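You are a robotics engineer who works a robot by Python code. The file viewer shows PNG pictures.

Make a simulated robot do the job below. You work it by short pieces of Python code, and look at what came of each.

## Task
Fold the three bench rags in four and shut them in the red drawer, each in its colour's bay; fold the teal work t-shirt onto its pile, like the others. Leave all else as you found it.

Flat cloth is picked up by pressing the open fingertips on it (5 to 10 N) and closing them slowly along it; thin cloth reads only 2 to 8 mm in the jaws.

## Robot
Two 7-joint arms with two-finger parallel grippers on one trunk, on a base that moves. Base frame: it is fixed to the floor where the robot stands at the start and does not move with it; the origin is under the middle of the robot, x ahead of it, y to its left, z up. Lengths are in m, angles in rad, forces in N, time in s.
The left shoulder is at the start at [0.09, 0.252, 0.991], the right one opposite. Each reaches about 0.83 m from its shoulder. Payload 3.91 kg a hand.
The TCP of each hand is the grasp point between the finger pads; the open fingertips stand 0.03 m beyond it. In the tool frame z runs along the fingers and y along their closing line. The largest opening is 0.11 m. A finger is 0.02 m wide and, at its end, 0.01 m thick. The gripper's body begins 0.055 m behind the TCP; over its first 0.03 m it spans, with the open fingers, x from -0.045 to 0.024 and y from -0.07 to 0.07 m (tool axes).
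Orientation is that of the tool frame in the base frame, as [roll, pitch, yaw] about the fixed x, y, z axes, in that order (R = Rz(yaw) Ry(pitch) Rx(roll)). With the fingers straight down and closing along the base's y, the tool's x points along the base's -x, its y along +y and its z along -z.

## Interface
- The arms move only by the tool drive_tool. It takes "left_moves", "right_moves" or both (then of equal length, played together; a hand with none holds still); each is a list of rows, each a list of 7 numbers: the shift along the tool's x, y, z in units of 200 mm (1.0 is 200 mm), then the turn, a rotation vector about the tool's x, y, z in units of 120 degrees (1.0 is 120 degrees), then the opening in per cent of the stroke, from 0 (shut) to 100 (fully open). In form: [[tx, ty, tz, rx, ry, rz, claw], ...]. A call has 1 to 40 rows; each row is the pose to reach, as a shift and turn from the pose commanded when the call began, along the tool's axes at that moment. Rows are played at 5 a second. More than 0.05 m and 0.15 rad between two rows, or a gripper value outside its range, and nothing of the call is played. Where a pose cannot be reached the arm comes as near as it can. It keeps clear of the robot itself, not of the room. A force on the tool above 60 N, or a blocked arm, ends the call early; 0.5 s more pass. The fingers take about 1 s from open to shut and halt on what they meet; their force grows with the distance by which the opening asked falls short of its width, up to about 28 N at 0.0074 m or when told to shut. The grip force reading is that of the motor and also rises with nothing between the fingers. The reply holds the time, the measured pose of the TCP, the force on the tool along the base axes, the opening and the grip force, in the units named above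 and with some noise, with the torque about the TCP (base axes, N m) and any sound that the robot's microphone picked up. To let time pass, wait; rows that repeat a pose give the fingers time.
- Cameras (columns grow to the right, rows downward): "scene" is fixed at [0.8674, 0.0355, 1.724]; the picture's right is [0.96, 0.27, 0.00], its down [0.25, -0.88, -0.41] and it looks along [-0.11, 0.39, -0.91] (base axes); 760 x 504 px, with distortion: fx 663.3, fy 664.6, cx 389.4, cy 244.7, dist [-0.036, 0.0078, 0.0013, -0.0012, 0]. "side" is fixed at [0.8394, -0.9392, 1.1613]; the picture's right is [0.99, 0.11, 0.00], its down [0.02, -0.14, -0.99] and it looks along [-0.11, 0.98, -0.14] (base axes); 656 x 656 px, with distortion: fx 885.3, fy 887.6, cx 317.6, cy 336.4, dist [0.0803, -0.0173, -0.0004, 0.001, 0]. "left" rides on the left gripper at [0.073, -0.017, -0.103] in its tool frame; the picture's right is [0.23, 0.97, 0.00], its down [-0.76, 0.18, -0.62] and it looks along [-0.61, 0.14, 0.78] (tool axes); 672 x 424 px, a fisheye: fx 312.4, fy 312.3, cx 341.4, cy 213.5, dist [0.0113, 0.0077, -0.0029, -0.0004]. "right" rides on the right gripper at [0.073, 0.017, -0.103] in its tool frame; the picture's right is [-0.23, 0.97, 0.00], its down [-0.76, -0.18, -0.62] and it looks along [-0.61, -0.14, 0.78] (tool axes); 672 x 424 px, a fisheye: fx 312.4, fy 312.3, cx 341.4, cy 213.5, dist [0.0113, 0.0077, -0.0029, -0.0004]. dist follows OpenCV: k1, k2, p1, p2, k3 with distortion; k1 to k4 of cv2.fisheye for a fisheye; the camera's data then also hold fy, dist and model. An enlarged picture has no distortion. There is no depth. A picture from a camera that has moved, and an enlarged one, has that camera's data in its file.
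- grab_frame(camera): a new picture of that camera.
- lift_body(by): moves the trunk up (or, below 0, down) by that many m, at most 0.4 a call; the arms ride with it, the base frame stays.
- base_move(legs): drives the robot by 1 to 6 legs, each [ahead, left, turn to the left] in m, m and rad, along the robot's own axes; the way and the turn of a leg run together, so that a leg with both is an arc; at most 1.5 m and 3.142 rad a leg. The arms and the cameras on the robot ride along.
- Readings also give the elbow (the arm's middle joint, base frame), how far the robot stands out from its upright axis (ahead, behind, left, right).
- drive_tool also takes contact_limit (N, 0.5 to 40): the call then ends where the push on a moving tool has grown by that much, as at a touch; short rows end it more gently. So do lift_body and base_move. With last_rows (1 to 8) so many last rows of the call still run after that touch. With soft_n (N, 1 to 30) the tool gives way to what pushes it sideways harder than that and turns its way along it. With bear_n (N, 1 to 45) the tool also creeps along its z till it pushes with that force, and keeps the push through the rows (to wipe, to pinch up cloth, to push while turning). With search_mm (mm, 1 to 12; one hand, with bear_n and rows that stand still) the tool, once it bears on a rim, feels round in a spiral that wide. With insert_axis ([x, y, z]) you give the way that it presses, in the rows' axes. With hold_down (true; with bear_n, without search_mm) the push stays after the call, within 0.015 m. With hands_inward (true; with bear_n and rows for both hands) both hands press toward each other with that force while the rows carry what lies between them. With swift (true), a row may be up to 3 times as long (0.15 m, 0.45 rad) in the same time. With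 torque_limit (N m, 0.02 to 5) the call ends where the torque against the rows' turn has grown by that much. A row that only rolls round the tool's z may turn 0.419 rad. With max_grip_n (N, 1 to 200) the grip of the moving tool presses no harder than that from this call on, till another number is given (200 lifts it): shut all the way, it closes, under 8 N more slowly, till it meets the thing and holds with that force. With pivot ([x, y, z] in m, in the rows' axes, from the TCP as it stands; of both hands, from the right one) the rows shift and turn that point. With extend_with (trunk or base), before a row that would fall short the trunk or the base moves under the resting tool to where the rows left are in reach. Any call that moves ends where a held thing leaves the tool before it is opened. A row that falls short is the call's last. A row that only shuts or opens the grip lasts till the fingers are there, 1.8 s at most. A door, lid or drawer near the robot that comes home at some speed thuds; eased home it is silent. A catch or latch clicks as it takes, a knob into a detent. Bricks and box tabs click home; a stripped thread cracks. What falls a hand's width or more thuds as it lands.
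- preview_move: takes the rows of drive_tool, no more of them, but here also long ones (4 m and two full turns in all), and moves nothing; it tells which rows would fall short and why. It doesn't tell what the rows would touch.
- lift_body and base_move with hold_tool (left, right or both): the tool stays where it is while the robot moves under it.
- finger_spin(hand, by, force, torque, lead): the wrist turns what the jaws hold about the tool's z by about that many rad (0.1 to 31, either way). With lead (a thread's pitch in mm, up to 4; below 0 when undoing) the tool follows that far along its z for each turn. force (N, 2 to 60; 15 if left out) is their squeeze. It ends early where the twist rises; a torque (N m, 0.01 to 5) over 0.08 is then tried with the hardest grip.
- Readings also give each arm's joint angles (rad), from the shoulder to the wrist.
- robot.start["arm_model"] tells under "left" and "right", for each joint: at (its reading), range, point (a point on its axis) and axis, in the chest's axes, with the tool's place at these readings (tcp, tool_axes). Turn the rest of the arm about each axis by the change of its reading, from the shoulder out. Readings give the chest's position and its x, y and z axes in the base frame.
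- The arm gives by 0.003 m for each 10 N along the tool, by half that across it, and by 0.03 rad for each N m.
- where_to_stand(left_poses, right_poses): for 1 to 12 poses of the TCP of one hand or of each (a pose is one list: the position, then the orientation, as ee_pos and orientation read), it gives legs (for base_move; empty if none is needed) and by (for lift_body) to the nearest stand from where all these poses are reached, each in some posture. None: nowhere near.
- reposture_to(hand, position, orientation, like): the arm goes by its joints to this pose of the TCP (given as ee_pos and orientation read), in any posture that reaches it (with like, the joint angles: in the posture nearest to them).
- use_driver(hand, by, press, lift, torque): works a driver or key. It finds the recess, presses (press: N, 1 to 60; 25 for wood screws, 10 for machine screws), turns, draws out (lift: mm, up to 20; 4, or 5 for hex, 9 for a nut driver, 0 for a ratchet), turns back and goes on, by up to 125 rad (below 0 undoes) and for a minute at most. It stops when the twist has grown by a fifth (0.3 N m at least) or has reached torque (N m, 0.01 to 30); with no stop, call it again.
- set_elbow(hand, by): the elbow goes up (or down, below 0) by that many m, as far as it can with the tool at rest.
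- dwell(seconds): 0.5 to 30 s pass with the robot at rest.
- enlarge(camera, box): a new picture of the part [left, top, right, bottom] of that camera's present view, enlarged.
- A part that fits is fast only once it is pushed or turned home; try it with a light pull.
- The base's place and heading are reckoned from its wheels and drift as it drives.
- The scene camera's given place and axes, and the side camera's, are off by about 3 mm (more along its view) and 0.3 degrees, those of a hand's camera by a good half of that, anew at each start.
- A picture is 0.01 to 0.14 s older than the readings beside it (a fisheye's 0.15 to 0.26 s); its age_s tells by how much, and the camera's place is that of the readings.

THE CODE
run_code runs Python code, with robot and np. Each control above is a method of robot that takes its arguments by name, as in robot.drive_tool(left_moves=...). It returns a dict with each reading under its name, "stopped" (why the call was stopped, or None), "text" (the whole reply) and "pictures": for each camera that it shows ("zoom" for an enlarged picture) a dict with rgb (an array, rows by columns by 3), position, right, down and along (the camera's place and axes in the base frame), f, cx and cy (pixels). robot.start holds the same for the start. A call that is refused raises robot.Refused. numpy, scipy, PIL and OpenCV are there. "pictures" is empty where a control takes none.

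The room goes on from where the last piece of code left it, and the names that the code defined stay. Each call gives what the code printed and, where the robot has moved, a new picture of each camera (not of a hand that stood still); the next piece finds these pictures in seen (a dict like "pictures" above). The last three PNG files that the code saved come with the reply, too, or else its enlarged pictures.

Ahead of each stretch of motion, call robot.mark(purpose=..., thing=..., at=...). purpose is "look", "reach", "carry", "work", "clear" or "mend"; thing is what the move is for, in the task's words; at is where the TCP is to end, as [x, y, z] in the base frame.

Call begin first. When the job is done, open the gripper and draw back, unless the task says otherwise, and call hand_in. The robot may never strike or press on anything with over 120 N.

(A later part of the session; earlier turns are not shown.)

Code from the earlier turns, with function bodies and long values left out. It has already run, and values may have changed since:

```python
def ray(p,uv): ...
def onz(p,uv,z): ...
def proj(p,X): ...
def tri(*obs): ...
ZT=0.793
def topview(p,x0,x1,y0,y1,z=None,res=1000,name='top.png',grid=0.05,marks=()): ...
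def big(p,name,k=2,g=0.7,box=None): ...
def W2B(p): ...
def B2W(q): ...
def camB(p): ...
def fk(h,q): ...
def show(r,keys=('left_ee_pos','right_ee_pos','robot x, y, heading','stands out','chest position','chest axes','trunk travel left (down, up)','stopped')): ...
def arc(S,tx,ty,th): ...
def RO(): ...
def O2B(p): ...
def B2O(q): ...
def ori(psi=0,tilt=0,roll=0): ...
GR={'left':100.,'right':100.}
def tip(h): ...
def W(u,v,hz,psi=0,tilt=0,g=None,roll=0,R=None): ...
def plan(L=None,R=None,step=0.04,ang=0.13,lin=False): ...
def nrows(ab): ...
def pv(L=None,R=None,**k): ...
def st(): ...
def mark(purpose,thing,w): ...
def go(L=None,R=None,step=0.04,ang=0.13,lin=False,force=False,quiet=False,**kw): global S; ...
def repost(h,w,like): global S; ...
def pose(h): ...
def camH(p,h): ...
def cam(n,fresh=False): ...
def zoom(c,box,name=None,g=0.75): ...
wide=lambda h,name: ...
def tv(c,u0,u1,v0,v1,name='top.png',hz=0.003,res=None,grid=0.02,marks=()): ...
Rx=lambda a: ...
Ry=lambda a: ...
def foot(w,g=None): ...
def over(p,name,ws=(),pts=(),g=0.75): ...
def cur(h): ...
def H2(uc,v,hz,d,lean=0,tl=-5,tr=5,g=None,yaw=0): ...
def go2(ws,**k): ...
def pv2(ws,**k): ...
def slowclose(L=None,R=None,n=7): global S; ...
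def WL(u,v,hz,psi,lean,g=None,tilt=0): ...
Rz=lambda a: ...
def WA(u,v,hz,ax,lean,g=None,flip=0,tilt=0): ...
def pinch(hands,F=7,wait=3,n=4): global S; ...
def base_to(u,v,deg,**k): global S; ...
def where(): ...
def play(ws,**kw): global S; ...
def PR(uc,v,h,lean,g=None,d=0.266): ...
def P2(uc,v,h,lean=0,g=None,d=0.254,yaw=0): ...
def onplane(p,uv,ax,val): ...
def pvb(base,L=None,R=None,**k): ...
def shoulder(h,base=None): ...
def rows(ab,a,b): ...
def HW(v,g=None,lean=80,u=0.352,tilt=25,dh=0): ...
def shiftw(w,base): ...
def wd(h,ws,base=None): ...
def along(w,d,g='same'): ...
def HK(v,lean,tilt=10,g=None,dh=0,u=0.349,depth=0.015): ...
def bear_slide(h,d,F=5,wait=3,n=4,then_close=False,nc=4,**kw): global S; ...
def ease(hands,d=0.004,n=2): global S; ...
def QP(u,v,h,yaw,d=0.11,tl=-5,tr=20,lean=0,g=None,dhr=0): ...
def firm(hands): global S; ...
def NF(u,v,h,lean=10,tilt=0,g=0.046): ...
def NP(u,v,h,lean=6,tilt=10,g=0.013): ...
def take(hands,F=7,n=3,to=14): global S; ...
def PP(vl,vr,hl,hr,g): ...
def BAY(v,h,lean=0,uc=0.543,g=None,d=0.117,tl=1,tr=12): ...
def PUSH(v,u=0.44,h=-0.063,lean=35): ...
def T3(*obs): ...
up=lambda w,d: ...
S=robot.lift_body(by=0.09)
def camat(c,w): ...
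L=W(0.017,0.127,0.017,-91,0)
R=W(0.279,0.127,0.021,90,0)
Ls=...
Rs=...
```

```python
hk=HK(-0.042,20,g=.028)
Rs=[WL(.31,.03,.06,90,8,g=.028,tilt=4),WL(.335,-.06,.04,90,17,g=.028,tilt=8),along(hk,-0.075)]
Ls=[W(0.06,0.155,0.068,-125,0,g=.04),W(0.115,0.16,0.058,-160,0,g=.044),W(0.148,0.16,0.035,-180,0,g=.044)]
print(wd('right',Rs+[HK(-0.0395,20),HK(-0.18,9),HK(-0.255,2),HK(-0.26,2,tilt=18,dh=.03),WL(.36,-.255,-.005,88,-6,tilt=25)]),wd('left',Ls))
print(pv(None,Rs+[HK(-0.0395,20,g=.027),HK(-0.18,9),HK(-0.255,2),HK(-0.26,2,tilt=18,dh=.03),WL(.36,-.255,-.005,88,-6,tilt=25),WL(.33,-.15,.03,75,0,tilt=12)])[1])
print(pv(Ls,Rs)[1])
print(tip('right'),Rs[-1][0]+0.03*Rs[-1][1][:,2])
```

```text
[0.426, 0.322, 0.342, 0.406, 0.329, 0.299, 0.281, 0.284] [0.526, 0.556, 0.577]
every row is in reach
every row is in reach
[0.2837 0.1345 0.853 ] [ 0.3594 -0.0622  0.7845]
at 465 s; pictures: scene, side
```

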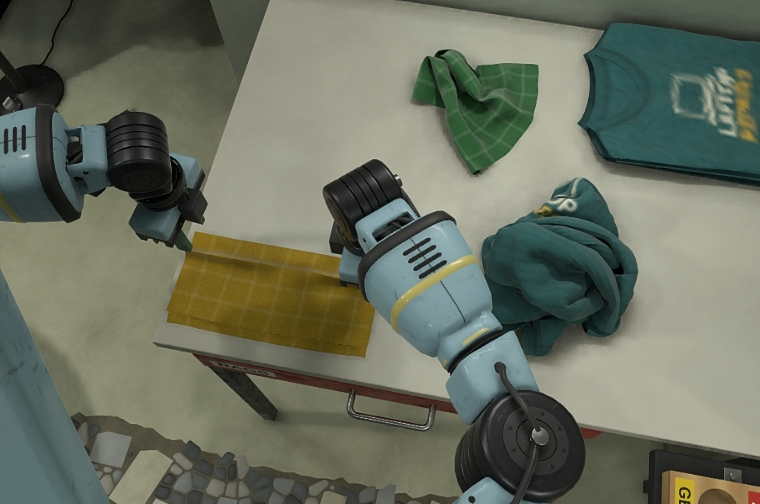

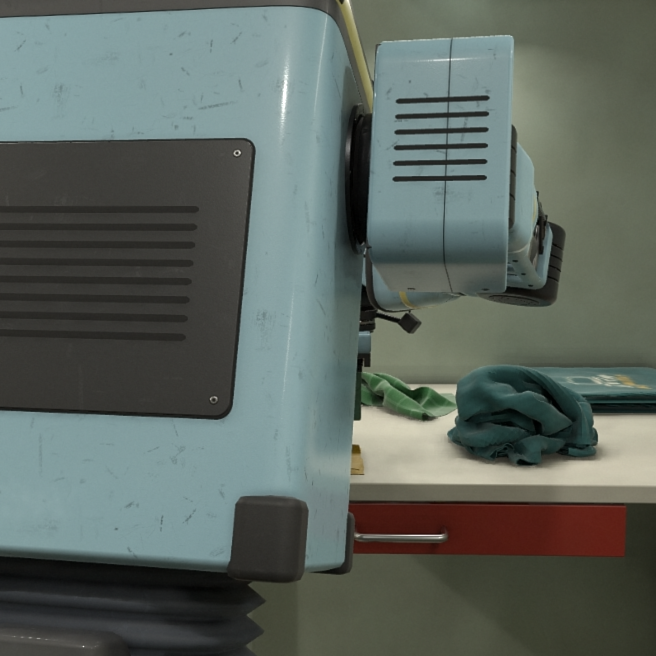

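```python
mark('reach','red drawer',hk)
go(L=Ls,R=Rs)
q=tv('right',0.26,0.44,-0.12,0.06,'a.png',hz=0.729-ZT,grid=0.01)
q=tv('left',-0.02,0.32,-0.02,0.32,'b.png')
```

```text
left tip [0.1478 0.1602 0.0349] z [-0.  0. -1.] y [ 1.  0. -0.] w 0.0438 gf 0.1 F [ 0.8 -3.5  1.8] elb [-0.13  0.01  1.11] q [ 1.72  0.21 -1.63  1.15  1.41 -1.38 -2.  ]
right tip [ 0.3599 -0.0612 -0.0089] z [-0.17  0.34 -0.93] y [ 0.   -0.94 -0.34] w 0.029 gf 0.1 F [ 0.  -0.5 -0.3] elb [ 0.65 -0.3   1.07] q [ 1.32  1.02 -1.58  2.23  0.73 -1.06 -0.42]
t 468.0 stopped None {"left joints allow a turn about the tool's z of": [0.873, -5.061], "right joints allow a turn about the tool's z of": [4.712, -3.142], 'stops so far': 1}
at 468 s; pictures: scene, right, left, side, a.png, b.png
```

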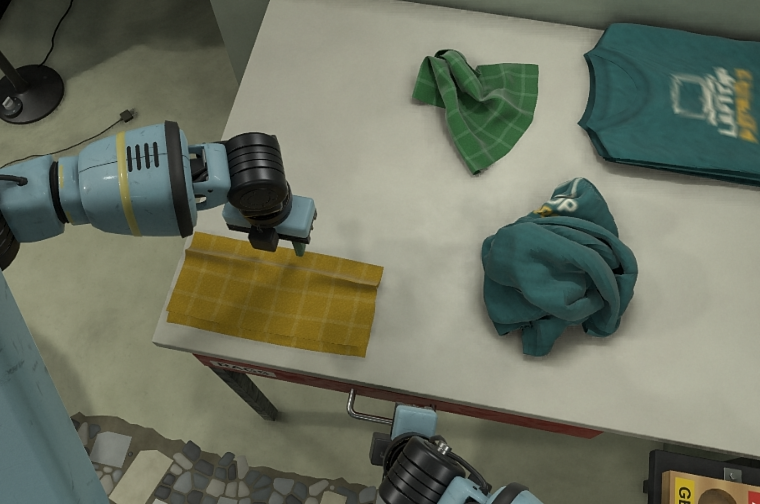

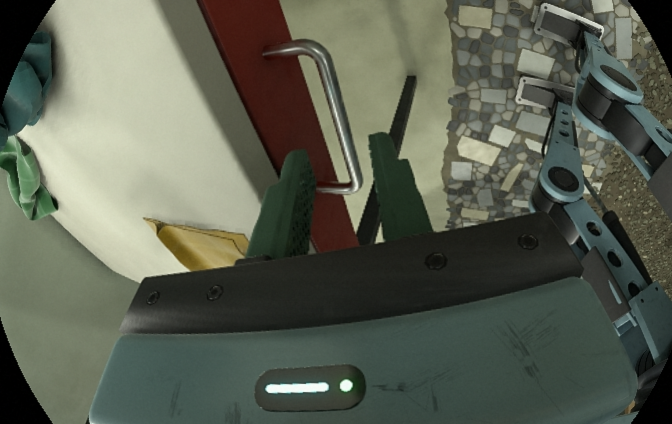

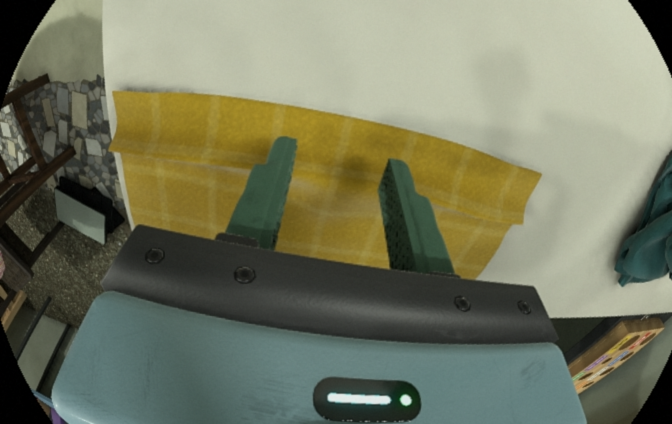

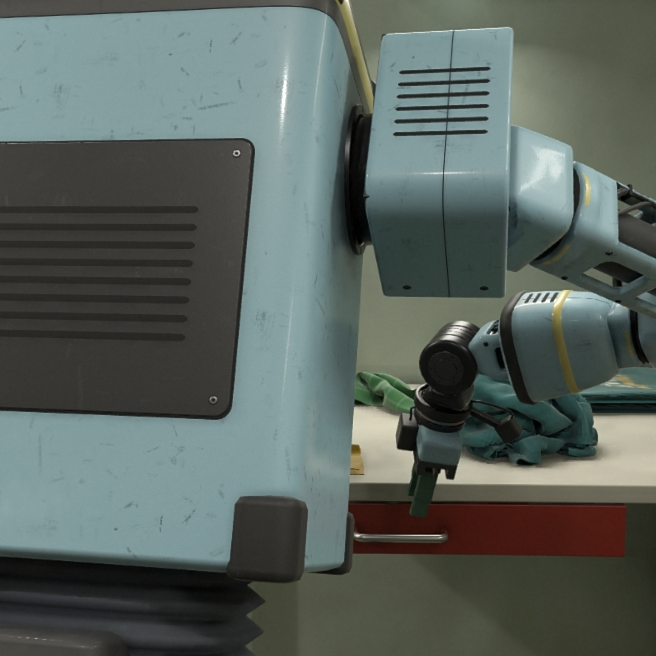

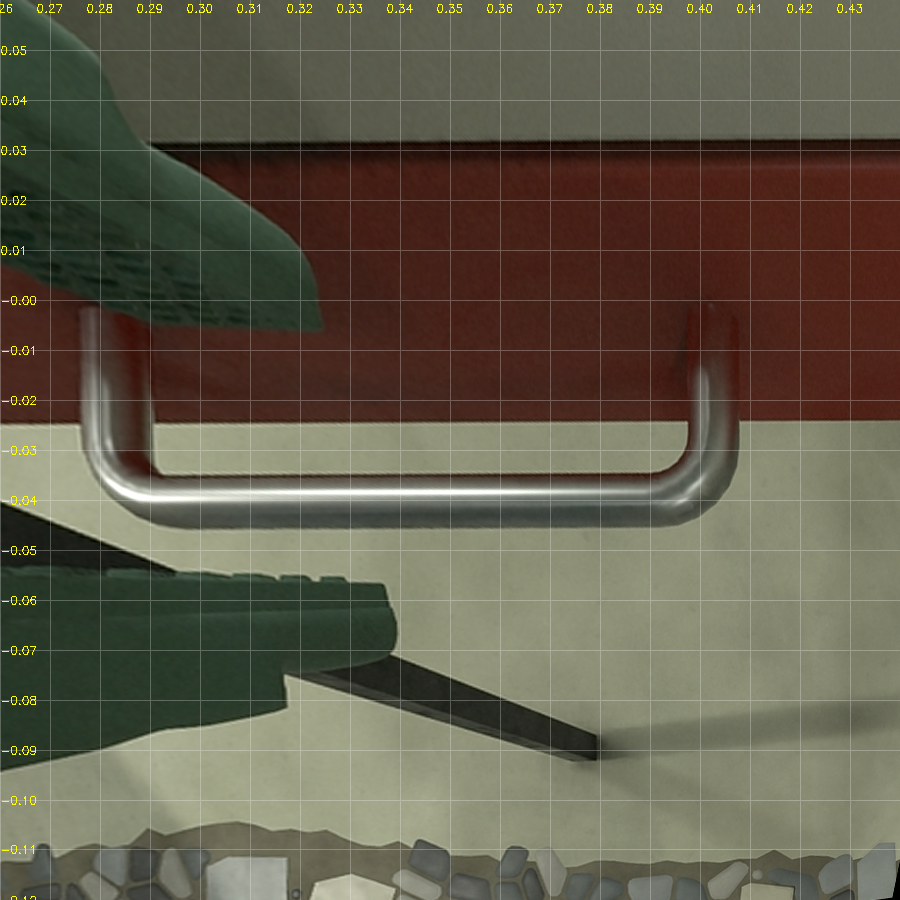

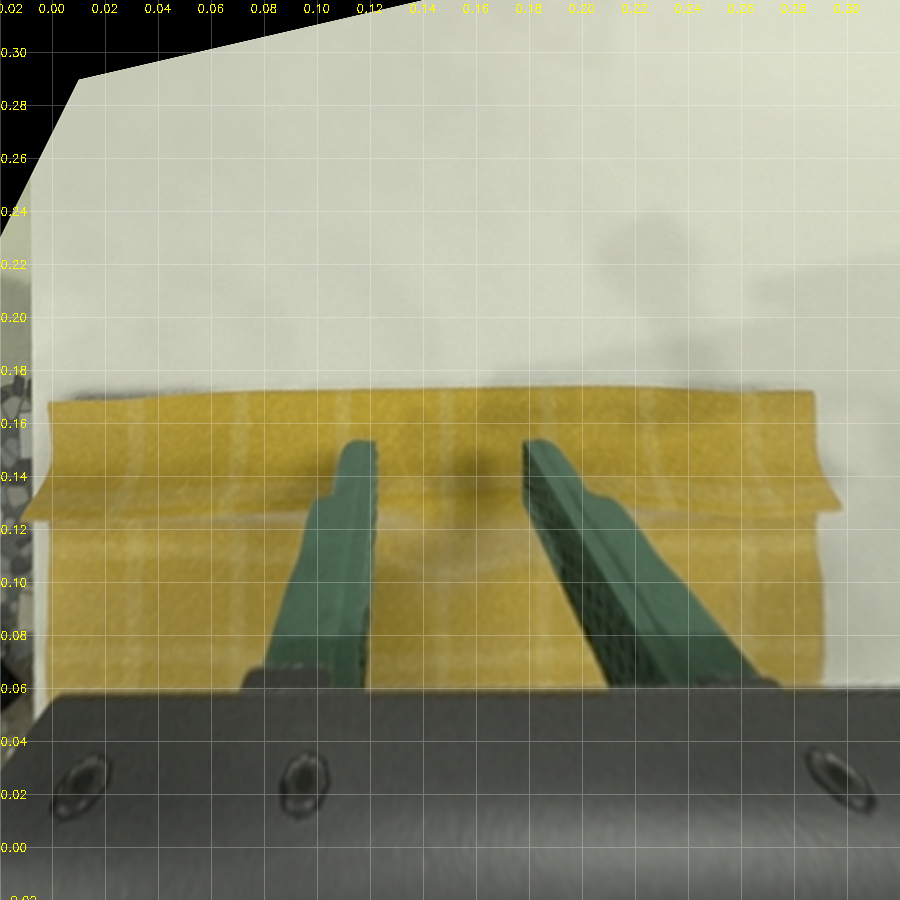

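```python
U=0.345
ok=go(R=[HK(-0.040,20,g=.027,u=U)],step=0.03,quiet=True)
print(S['right_wrist_force'])
S=robot.drive_tool(right_moves=[[0]*7],max_grip_n=12);GR['right']=0.;st()
assert 0.005<S['right_width']<0.014
mark('work','red drawer',HK(-0.255,2,u=U))
go(R=[HK(-0.18,9,u=U),HK(-0.255,2,u=U)],step=0.025)
```

```text
[-0.2, -0.3, -0.4]
left tip [0.1478 0.1604 0.0349] z [-0.  0. -1.] y [ 1.  0. -0.] w 0.0438 gf 0.1 F [ 0.7 -3.7  1.9] elb [-0.13  0.01  1.11] q [ 1.72  0.21 -1.63  1.15  1.41 -1.38 -2.  ]
right tip [ 0.3417 -0.0344 -0.0776] z [-0.18  0.34 -0.92] y [ 0.01 -0.94 -0.35] w 0.0099 gf 15.0 F [ 0.2  0.1 -0.1] elb [ 0.62 -0.27  1.03] q [ 1.23  0.87 -1.6   1.99  0.64 -0.95 -0.44]
t 470.6 stopped None {'left_mean force': [1.22, -3.59, 1.92], 'right_mean force': [0.1, -0.07, -0.29], "right joints allow a turn about the tool's z of": [4.712, -3.316], 'stops so far': 1}
left tip [0.1481 0.1604 0.0347] z [-0.  0. -1.] y [ 1.  0. -0.] w 0.0438 gf 0.1 F [ 0.7 -3.5  2. ] elb [-0.13  0.01  1.11] q [ 1.72  0.21 -1.63  1.14  1.41 -1.38 -2.  ]
right tip [ 0.3419 -0.2545 -0.0774] z [-0.17  0.03 -0.99] y [-0.   -1.   -0.03] w 0.0101 gf 15.1 F [2.5 0.7 2.2] elb [ 0.65 -0.35  1.05] q [ 1.06  1.09 -1.75  2.39  0.56 -1.13 -0.26]
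t 472.9 stopped None {"right joints allow a turn about the tool's z of": [4.712, -3.142], 'stops so far': 1}
at 473 s; pictures: scene, right, side
```

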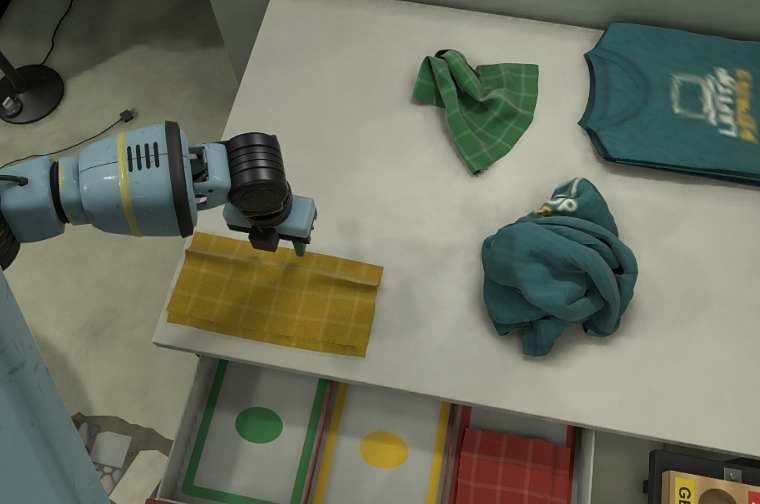

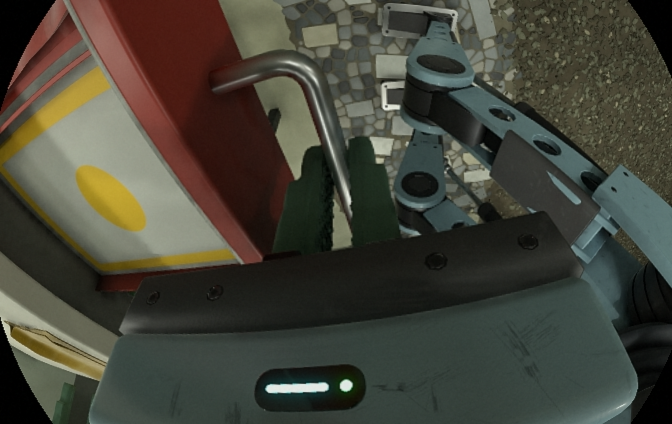

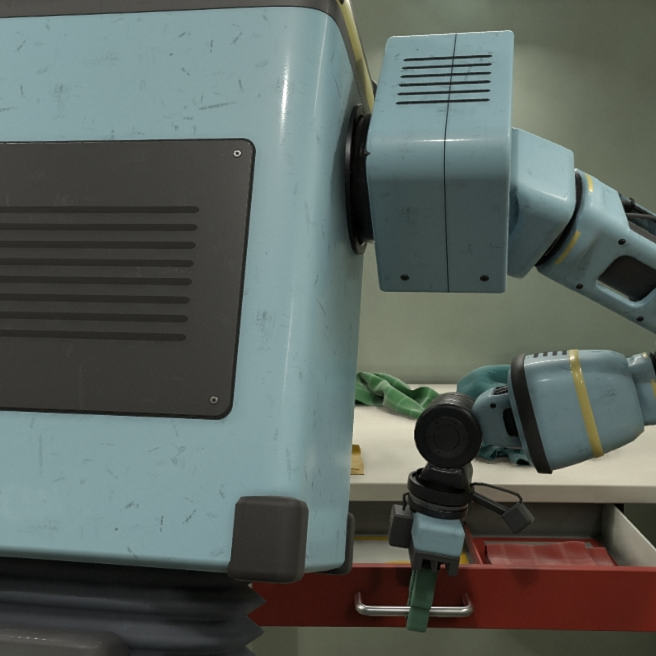

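```python
tR=WL(.148,.042,.003,0,14,g=.044)
Rs=[HK(-0.255,2,g=.024,u=U),HK(-0.26,2,tilt=18,dh=.03,u=U),WL(.356,-.255,-.005,88,-6,tilt=25),WL(.33,-.15,.03,75,0,tilt=12,g=.034),WL(.235,-.035,.05,36,8,g=.044,tilt=4),along(tR,-0.028)]
mark('reach','yellow rag',tR)
go(R=Rs,max_grip_n=200)
q=tv('right',-0.02,0.32,-0.06,0.28,'a.png')
q=tv('right',0.08,0.22,-0.02,0.12,'b.png',grid=0.01)
over(cam('right',True),'c',[tR])
```

```text
left tip [0.1482 0.1605 0.0349] z [-0.    0.01 -1.  ] y [ 1.  0. -0.] w 0.0438 gf 0.1 F [ 0.6 -3.6  2. ] elb [-0.13  0.01  1.11] q [ 1.72  0.21 -1.63  1.15  1.41 -1.38 -2.  ]
right tip [0.1501 0.0366 0.03  ] z [-0.01  0.24 -0.97] y [-1.    0.01  0.01] w 0.0435 gf 0.0 F [-0.5  0.1 -0.6] elb [ 0.43 -0.13  1.01] q [ 1.37  0.17 -1.38  1.71  0.79 -1.63  1.25]
t 476.9 stopped None {"right joints allow a turn about the tool's z of": [2.443, -4.538], 'stops so far': 1}
at 477 s; pictures: scene, right, side, a.png, b.png, c.png
```

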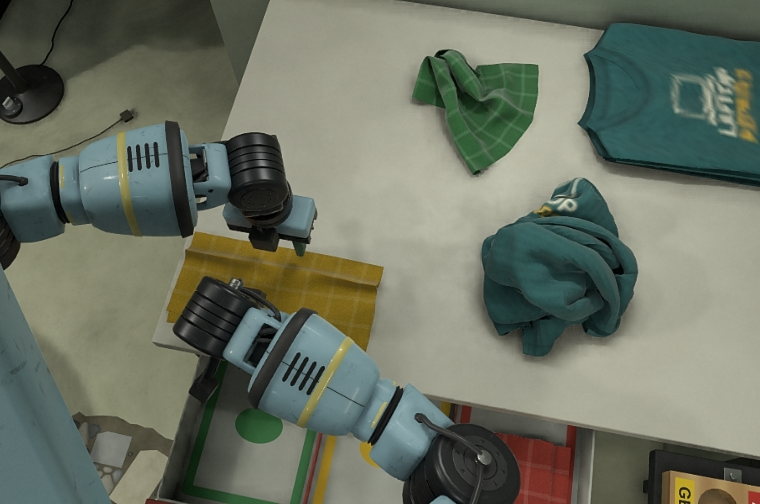

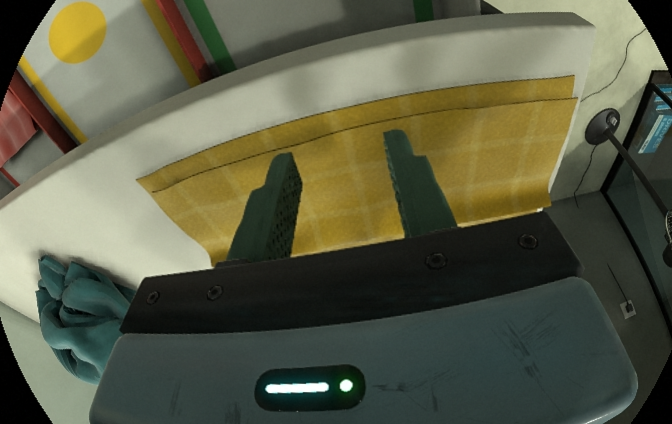

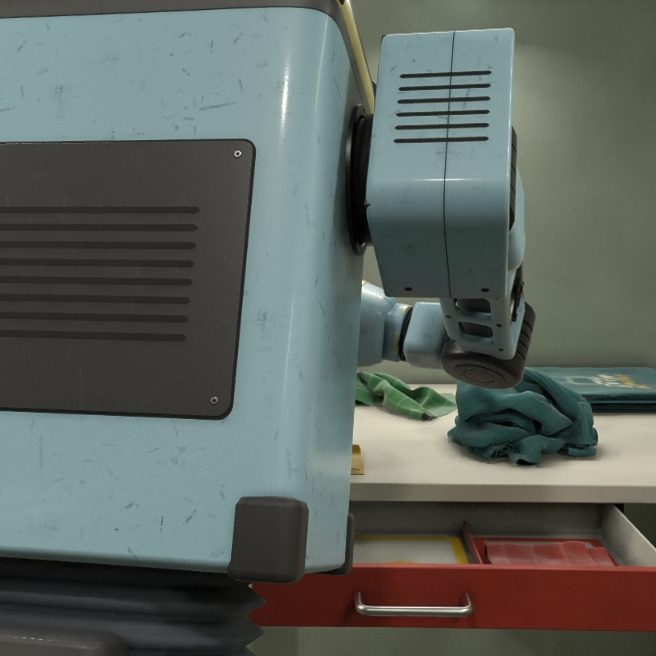

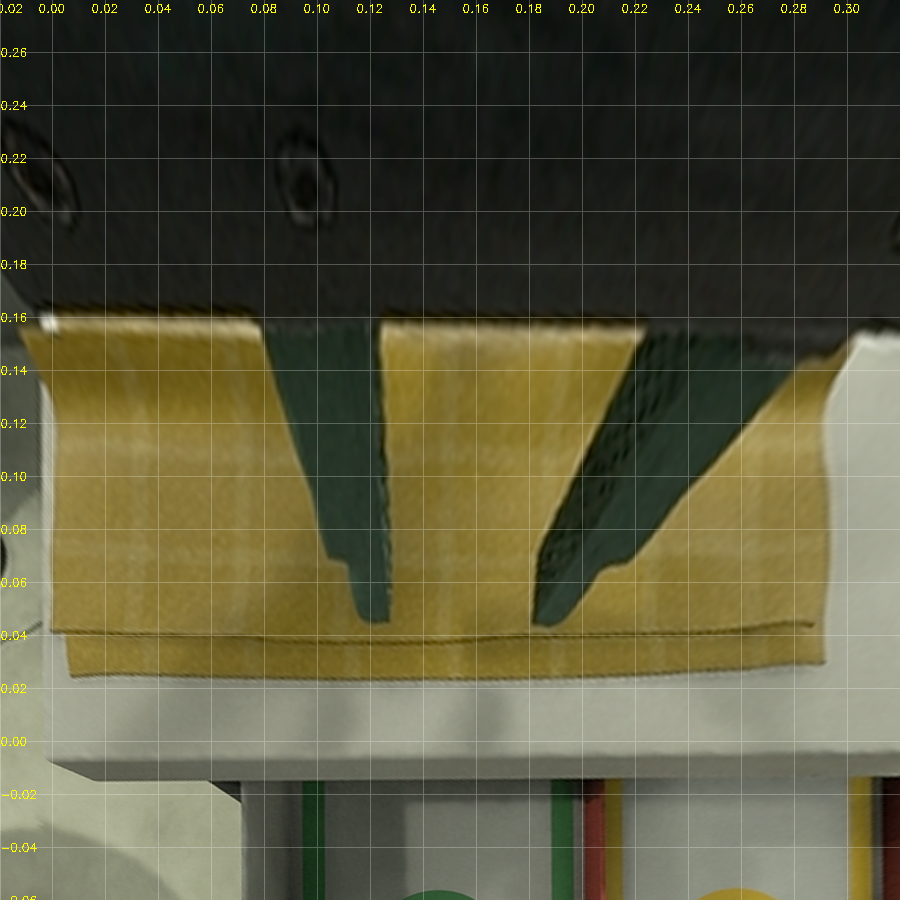

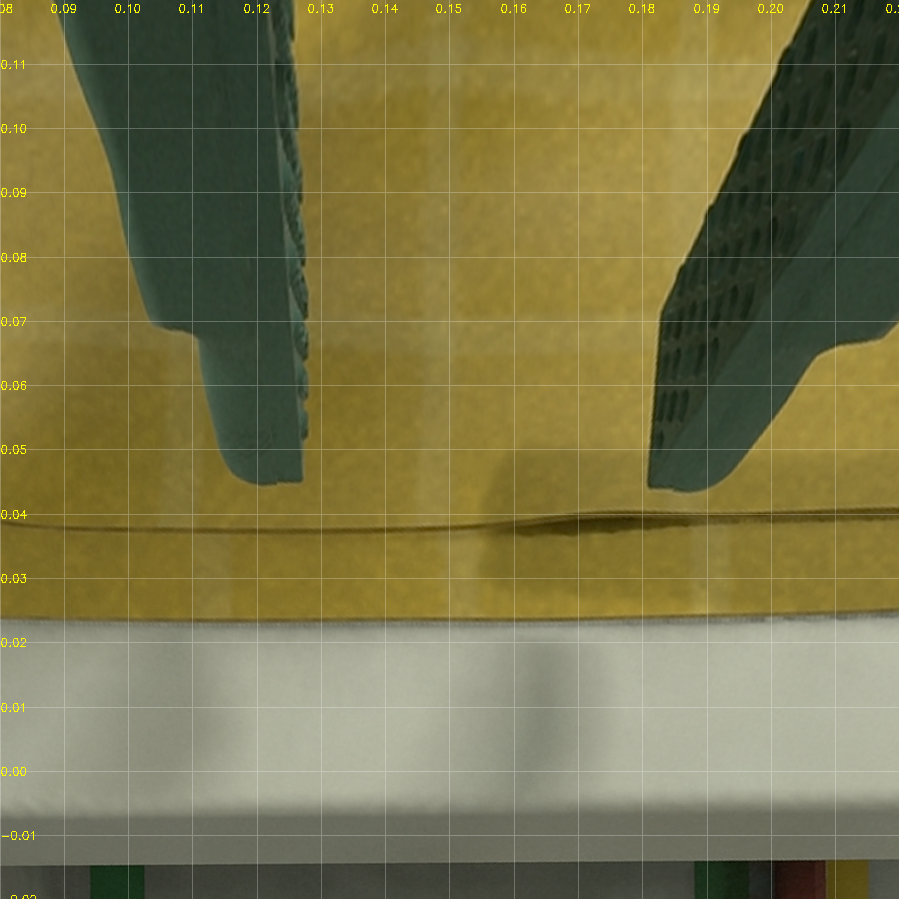

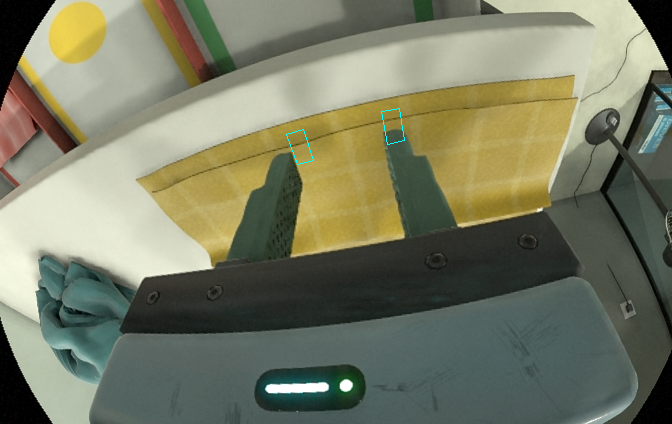

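```python
tR=WL(.1465,.0375,.0045,0,14,g=.044);tL=W(0.1425,0.1625,0.003,-180,0,g=.044)
mark('reach','yellow rag',tR)
go(L=[along(tL,-0.012),tL],R=[along(tR,-0.012),tR],quiet=True,step=0.025)
print(S['left_wrist_force'],S['right_wrist_force'])
take(['left','right'],F=8)
print(firm(['left','right']))
z=zoom('right',[250,70,420,200],'a')
z=zoom('left',[260,70,430,200],'b')
q=tv('scene',-0.04,0.36,-0.1,0.3,'c.png')
```

```text
[1.4, -3.4, 2.0] [-0.5, -0.2, -0.3]
pressed [('left', 0.0012, 8.4, 0.0154), ('right', 0.005, 8.0, 0.0148)] 479.5
left tip [0.1424 0.1627 0.0024] z [ 0.   -0.01 -1.  ] y [ 1. -0.  0.] w 0.0023 gf 3.9 F [ 1.1 -4.   2.2] elb [-0.12  0.    1.1 ] q [ 1.66  0.2  -1.64  1.08  1.39 -1.34 -2.05]
right tip [0.147  0.0382 0.0051] z [-0.    0.25 -0.97] y [-1.  0.  0.] w 0.0041 gf 27.9 F [-0.3 -0.2  4.2] elb [ 0.43 -0.14  1.  ] q [ 1.34  0.16 -1.41  1.66  0.75 -1.58  1.23]
t 480.5 stopped None {"left joints allow a turn about the tool's z of": [0.873, -5.585], "right joints allow a turn about the tool's z of": [2.443, -4.712], 'stops so far': 1}
shut [('left', 0.002, 28.0)] 481.6
True
at 482 s; pictures: scene, right, left, side, a.png, b.png, c.png
```

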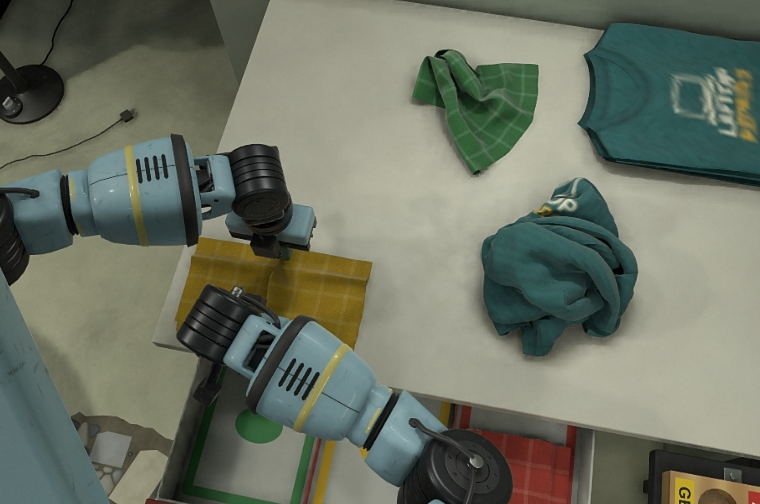

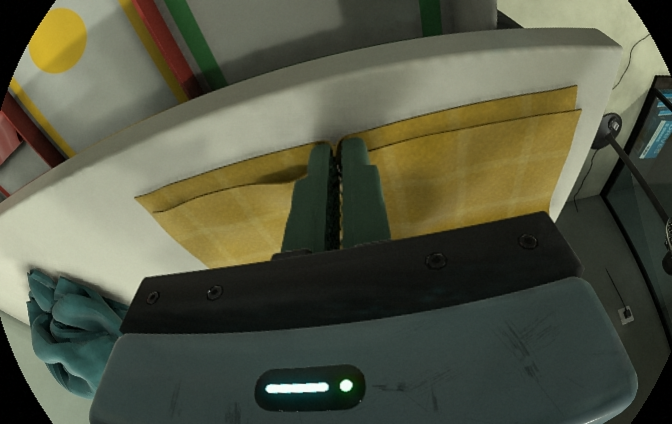

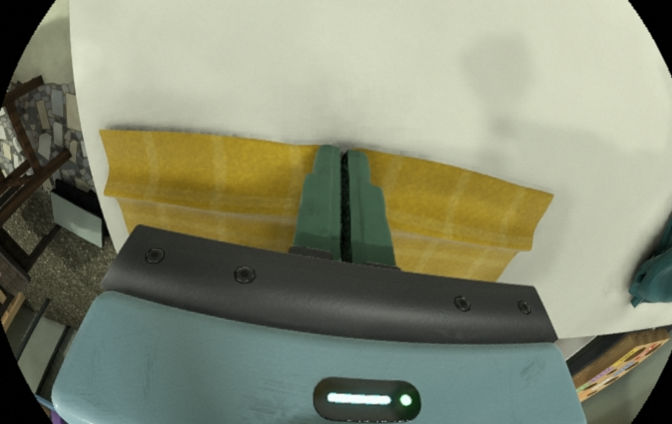

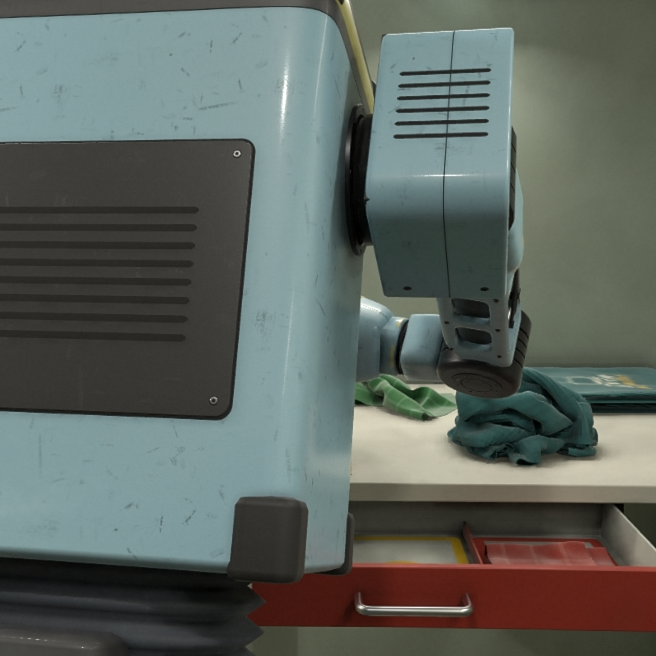

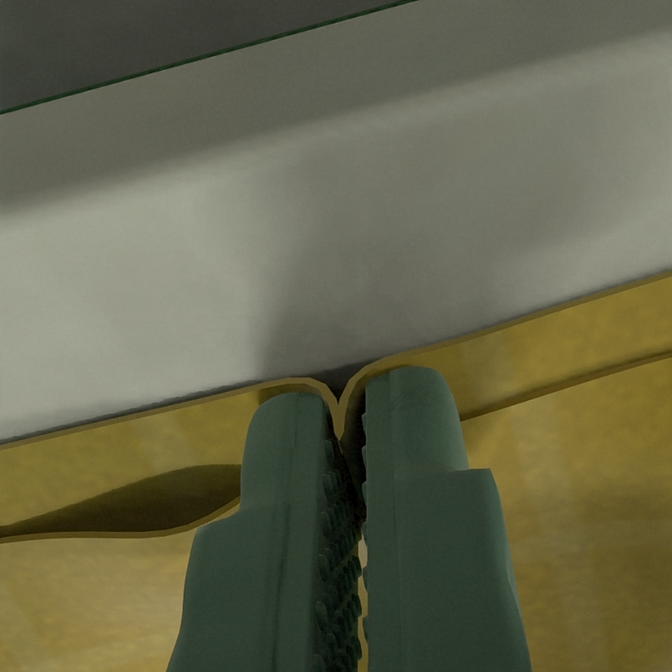

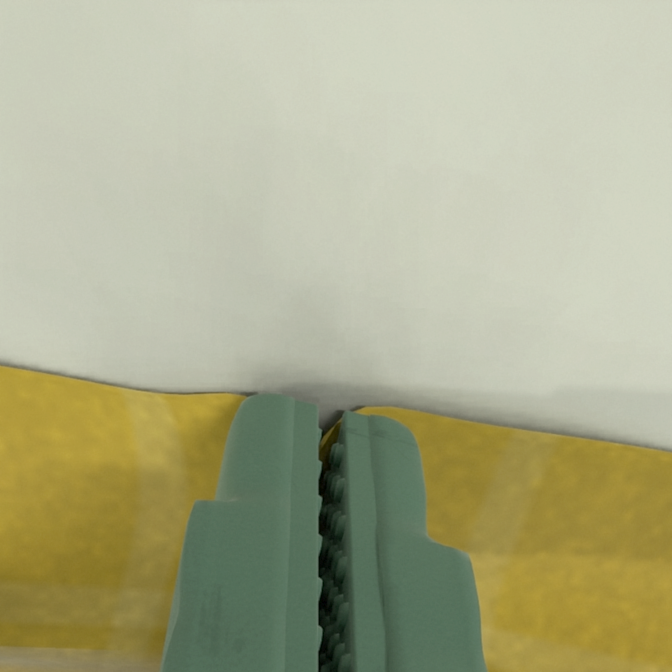

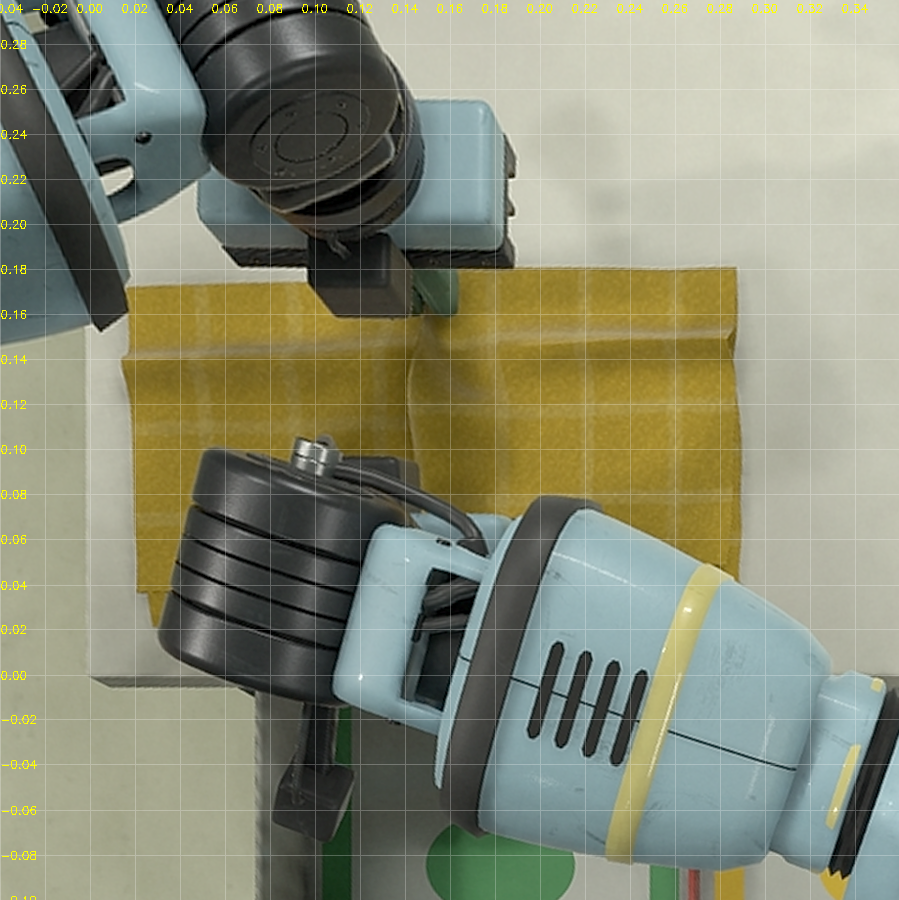

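```python
w=QP(0.1445,0.1002,0.05,-90,d=.1245,tl=0,tr=14,dhr=0.002)
mark('work','yellow rag',w[1])
go2([w],step=0.02)
z=zoom('right',[220,40,460,220],'a')
z=zoom('left',[230,40,470,220],'b')
q=tv('scene',-0.04,0.36,-0.1,0.3,'c.png')
```

```text
left tip [0.144  0.1624 0.0479] z [-0.  0. -1.] y [ 1. -0. -0.] w 0.002 gf 27.8 F [ 0.6 -3.9  2. ] elb [-0.13  0.01  1.12] q [ 1.72  0.23 -1.6   1.17  1.4  -1.42 -2.01]
right tip [0.1437 0.0378 0.0511] z [-0.    0.24 -0.97] y [-1. -0.  0.] w 0.0041 gf 27.6 F [-0.2  0.6 -0.8] elb [ 0.42 -0.13  1.02] q [ 1.39  0.14 -1.35  1.72  0.81 -1.69  1.25]
t 482.7 stopped None {"left joints allow a turn about the tool's z of": [0.873, -5.061], "right joints allow a turn about the tool's z of": [2.443, -4.538], 'stops so far': 1}
at 483 s; pictures: scene, right, left, side, a.png, b.png, c.png
```

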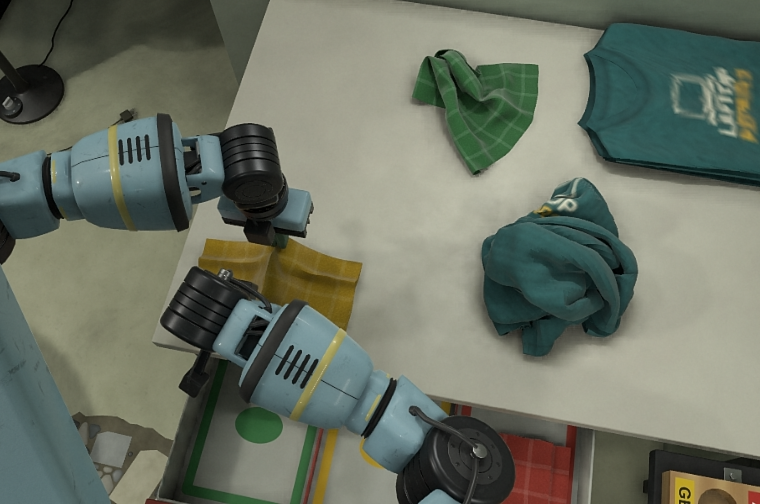

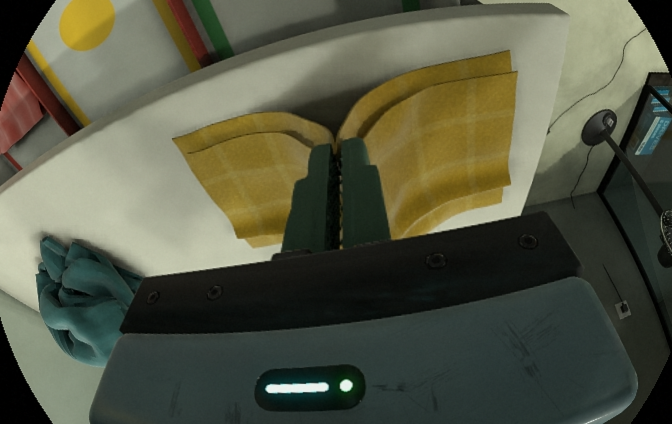

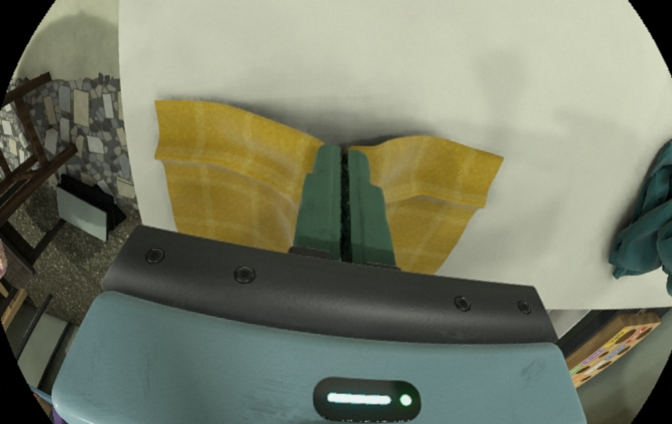

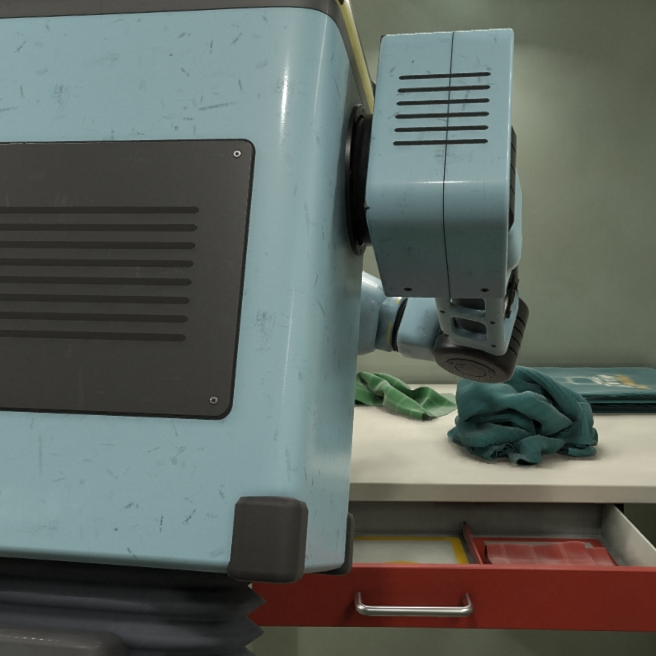

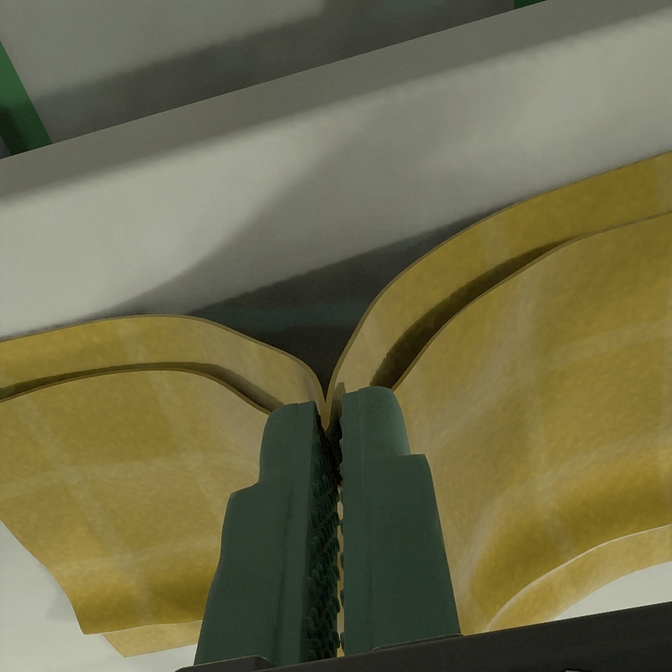

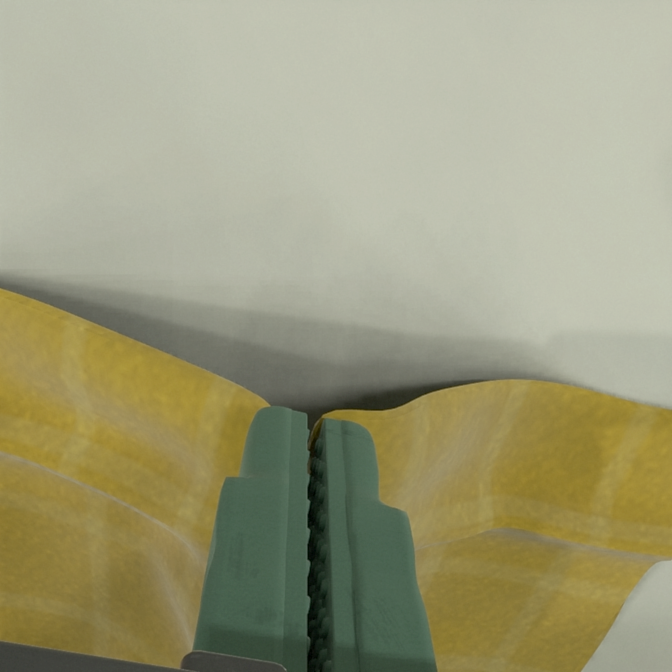

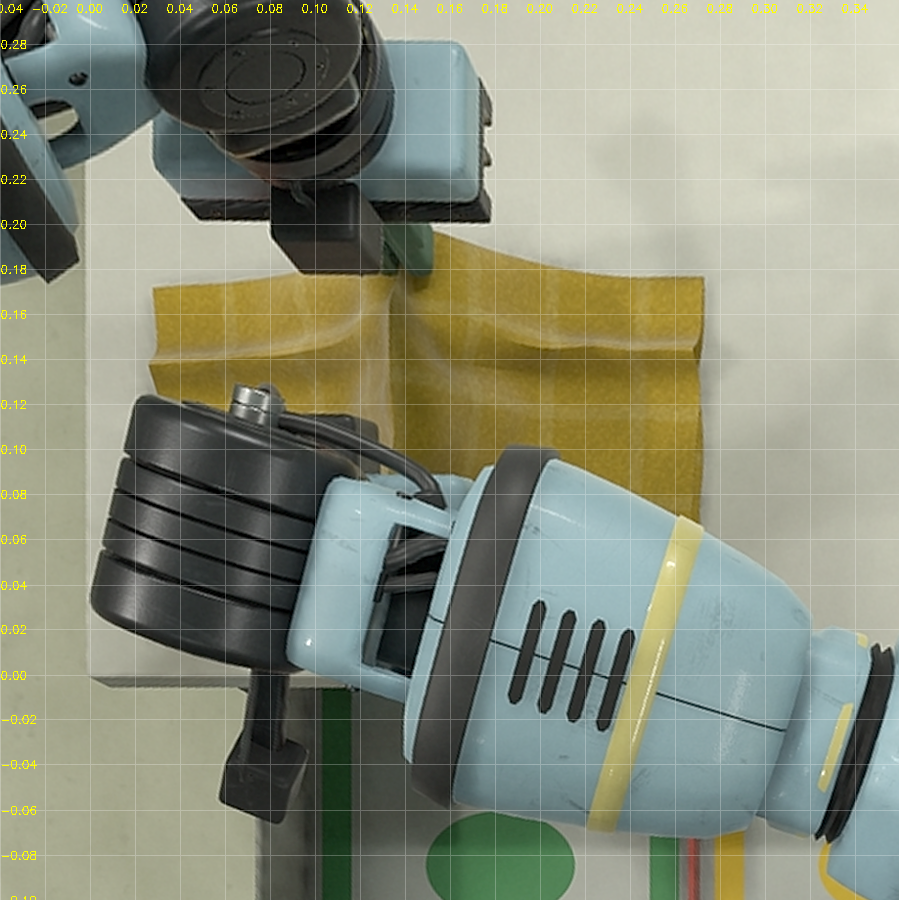

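```python
ws=[QP(0.147,0.098,0.11,-86,d=.124,tl=0,tr=14,dhr=.002),QP(0.16,0.085,0.165,-62,d=.123,tl=0,tr=14,dhr=.002),QP(0.185,0.06,0.175,-30,d=.122,tl=0,tr=13,dhr=.002),QP(0.21,0.04,0.175,0,d=.122,tl=1,tr=12,dhr=.002)]
print(pv2(ws)[1] if isinstance(pv2(ws),tuple) else pv2(ws))
UY=0.343;base=(0.045,-0.555,-26)
bw=[BAY(-.265,.10,uc=UY),BAY(-.26,.05,uc=UY),BAY(-.21,.035,uc=UY),BAY(-.15,.005,2,uc=UY),BAY(-.10,-.03,6,uc=UY),BAY(-.065,-.064,10,uc=UY),BAY(-.048,-.077,12,uc=UY)]
print(wd('left',[w[0] for w in bw],base),wd('right',[w[1] for w in bw],base))
mark('work','yellow rag',ws[-1][1])
go2(ws,step=0.03)
print(pvb(base,[w[0] for w in bw],[w[1] for w in bw]))
```

```text
every row is in reach
[0.465, 0.477, 0.498, 0.529, 0.558, 0.583, 0.594] [0.396, 0.413, 0.462, 0.519, 0.563, 0.595, 0.609]
left tip [0.149  0.0394 0.1749] z [ 0.02 -0.   -1.  ] y [-0.  1. -0.] w 0.002 gf 28.0 F [ 1.  -2.3  1.3] elb [-0.17  0.01  1.17] q [ 1.88  0.37 -1.48  1.77  1.53 -1.62  0.01]
right tip [0.2708 0.041  0.1766] z [-0.2   0.   -0.98] y [ 0. -1. -0.] w 0.0035 gf 27.8 F [-0.7 -0.7 -0.8] elb [ 0.54 -0.15  1.11] q [ 1.62  0.51 -1.15  1.78  1.45 -1.7  -0.55]
t 486.0 stopped None {"left joints allow a turn about the tool's z of": [2.967, -2.967], "right joints allow a turn about the tool's z of": [3.491, -2.443], 'stops so far': 1}
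(15, 'every row is in reach')
at 487 s; pictures: scene, right, left, side
```

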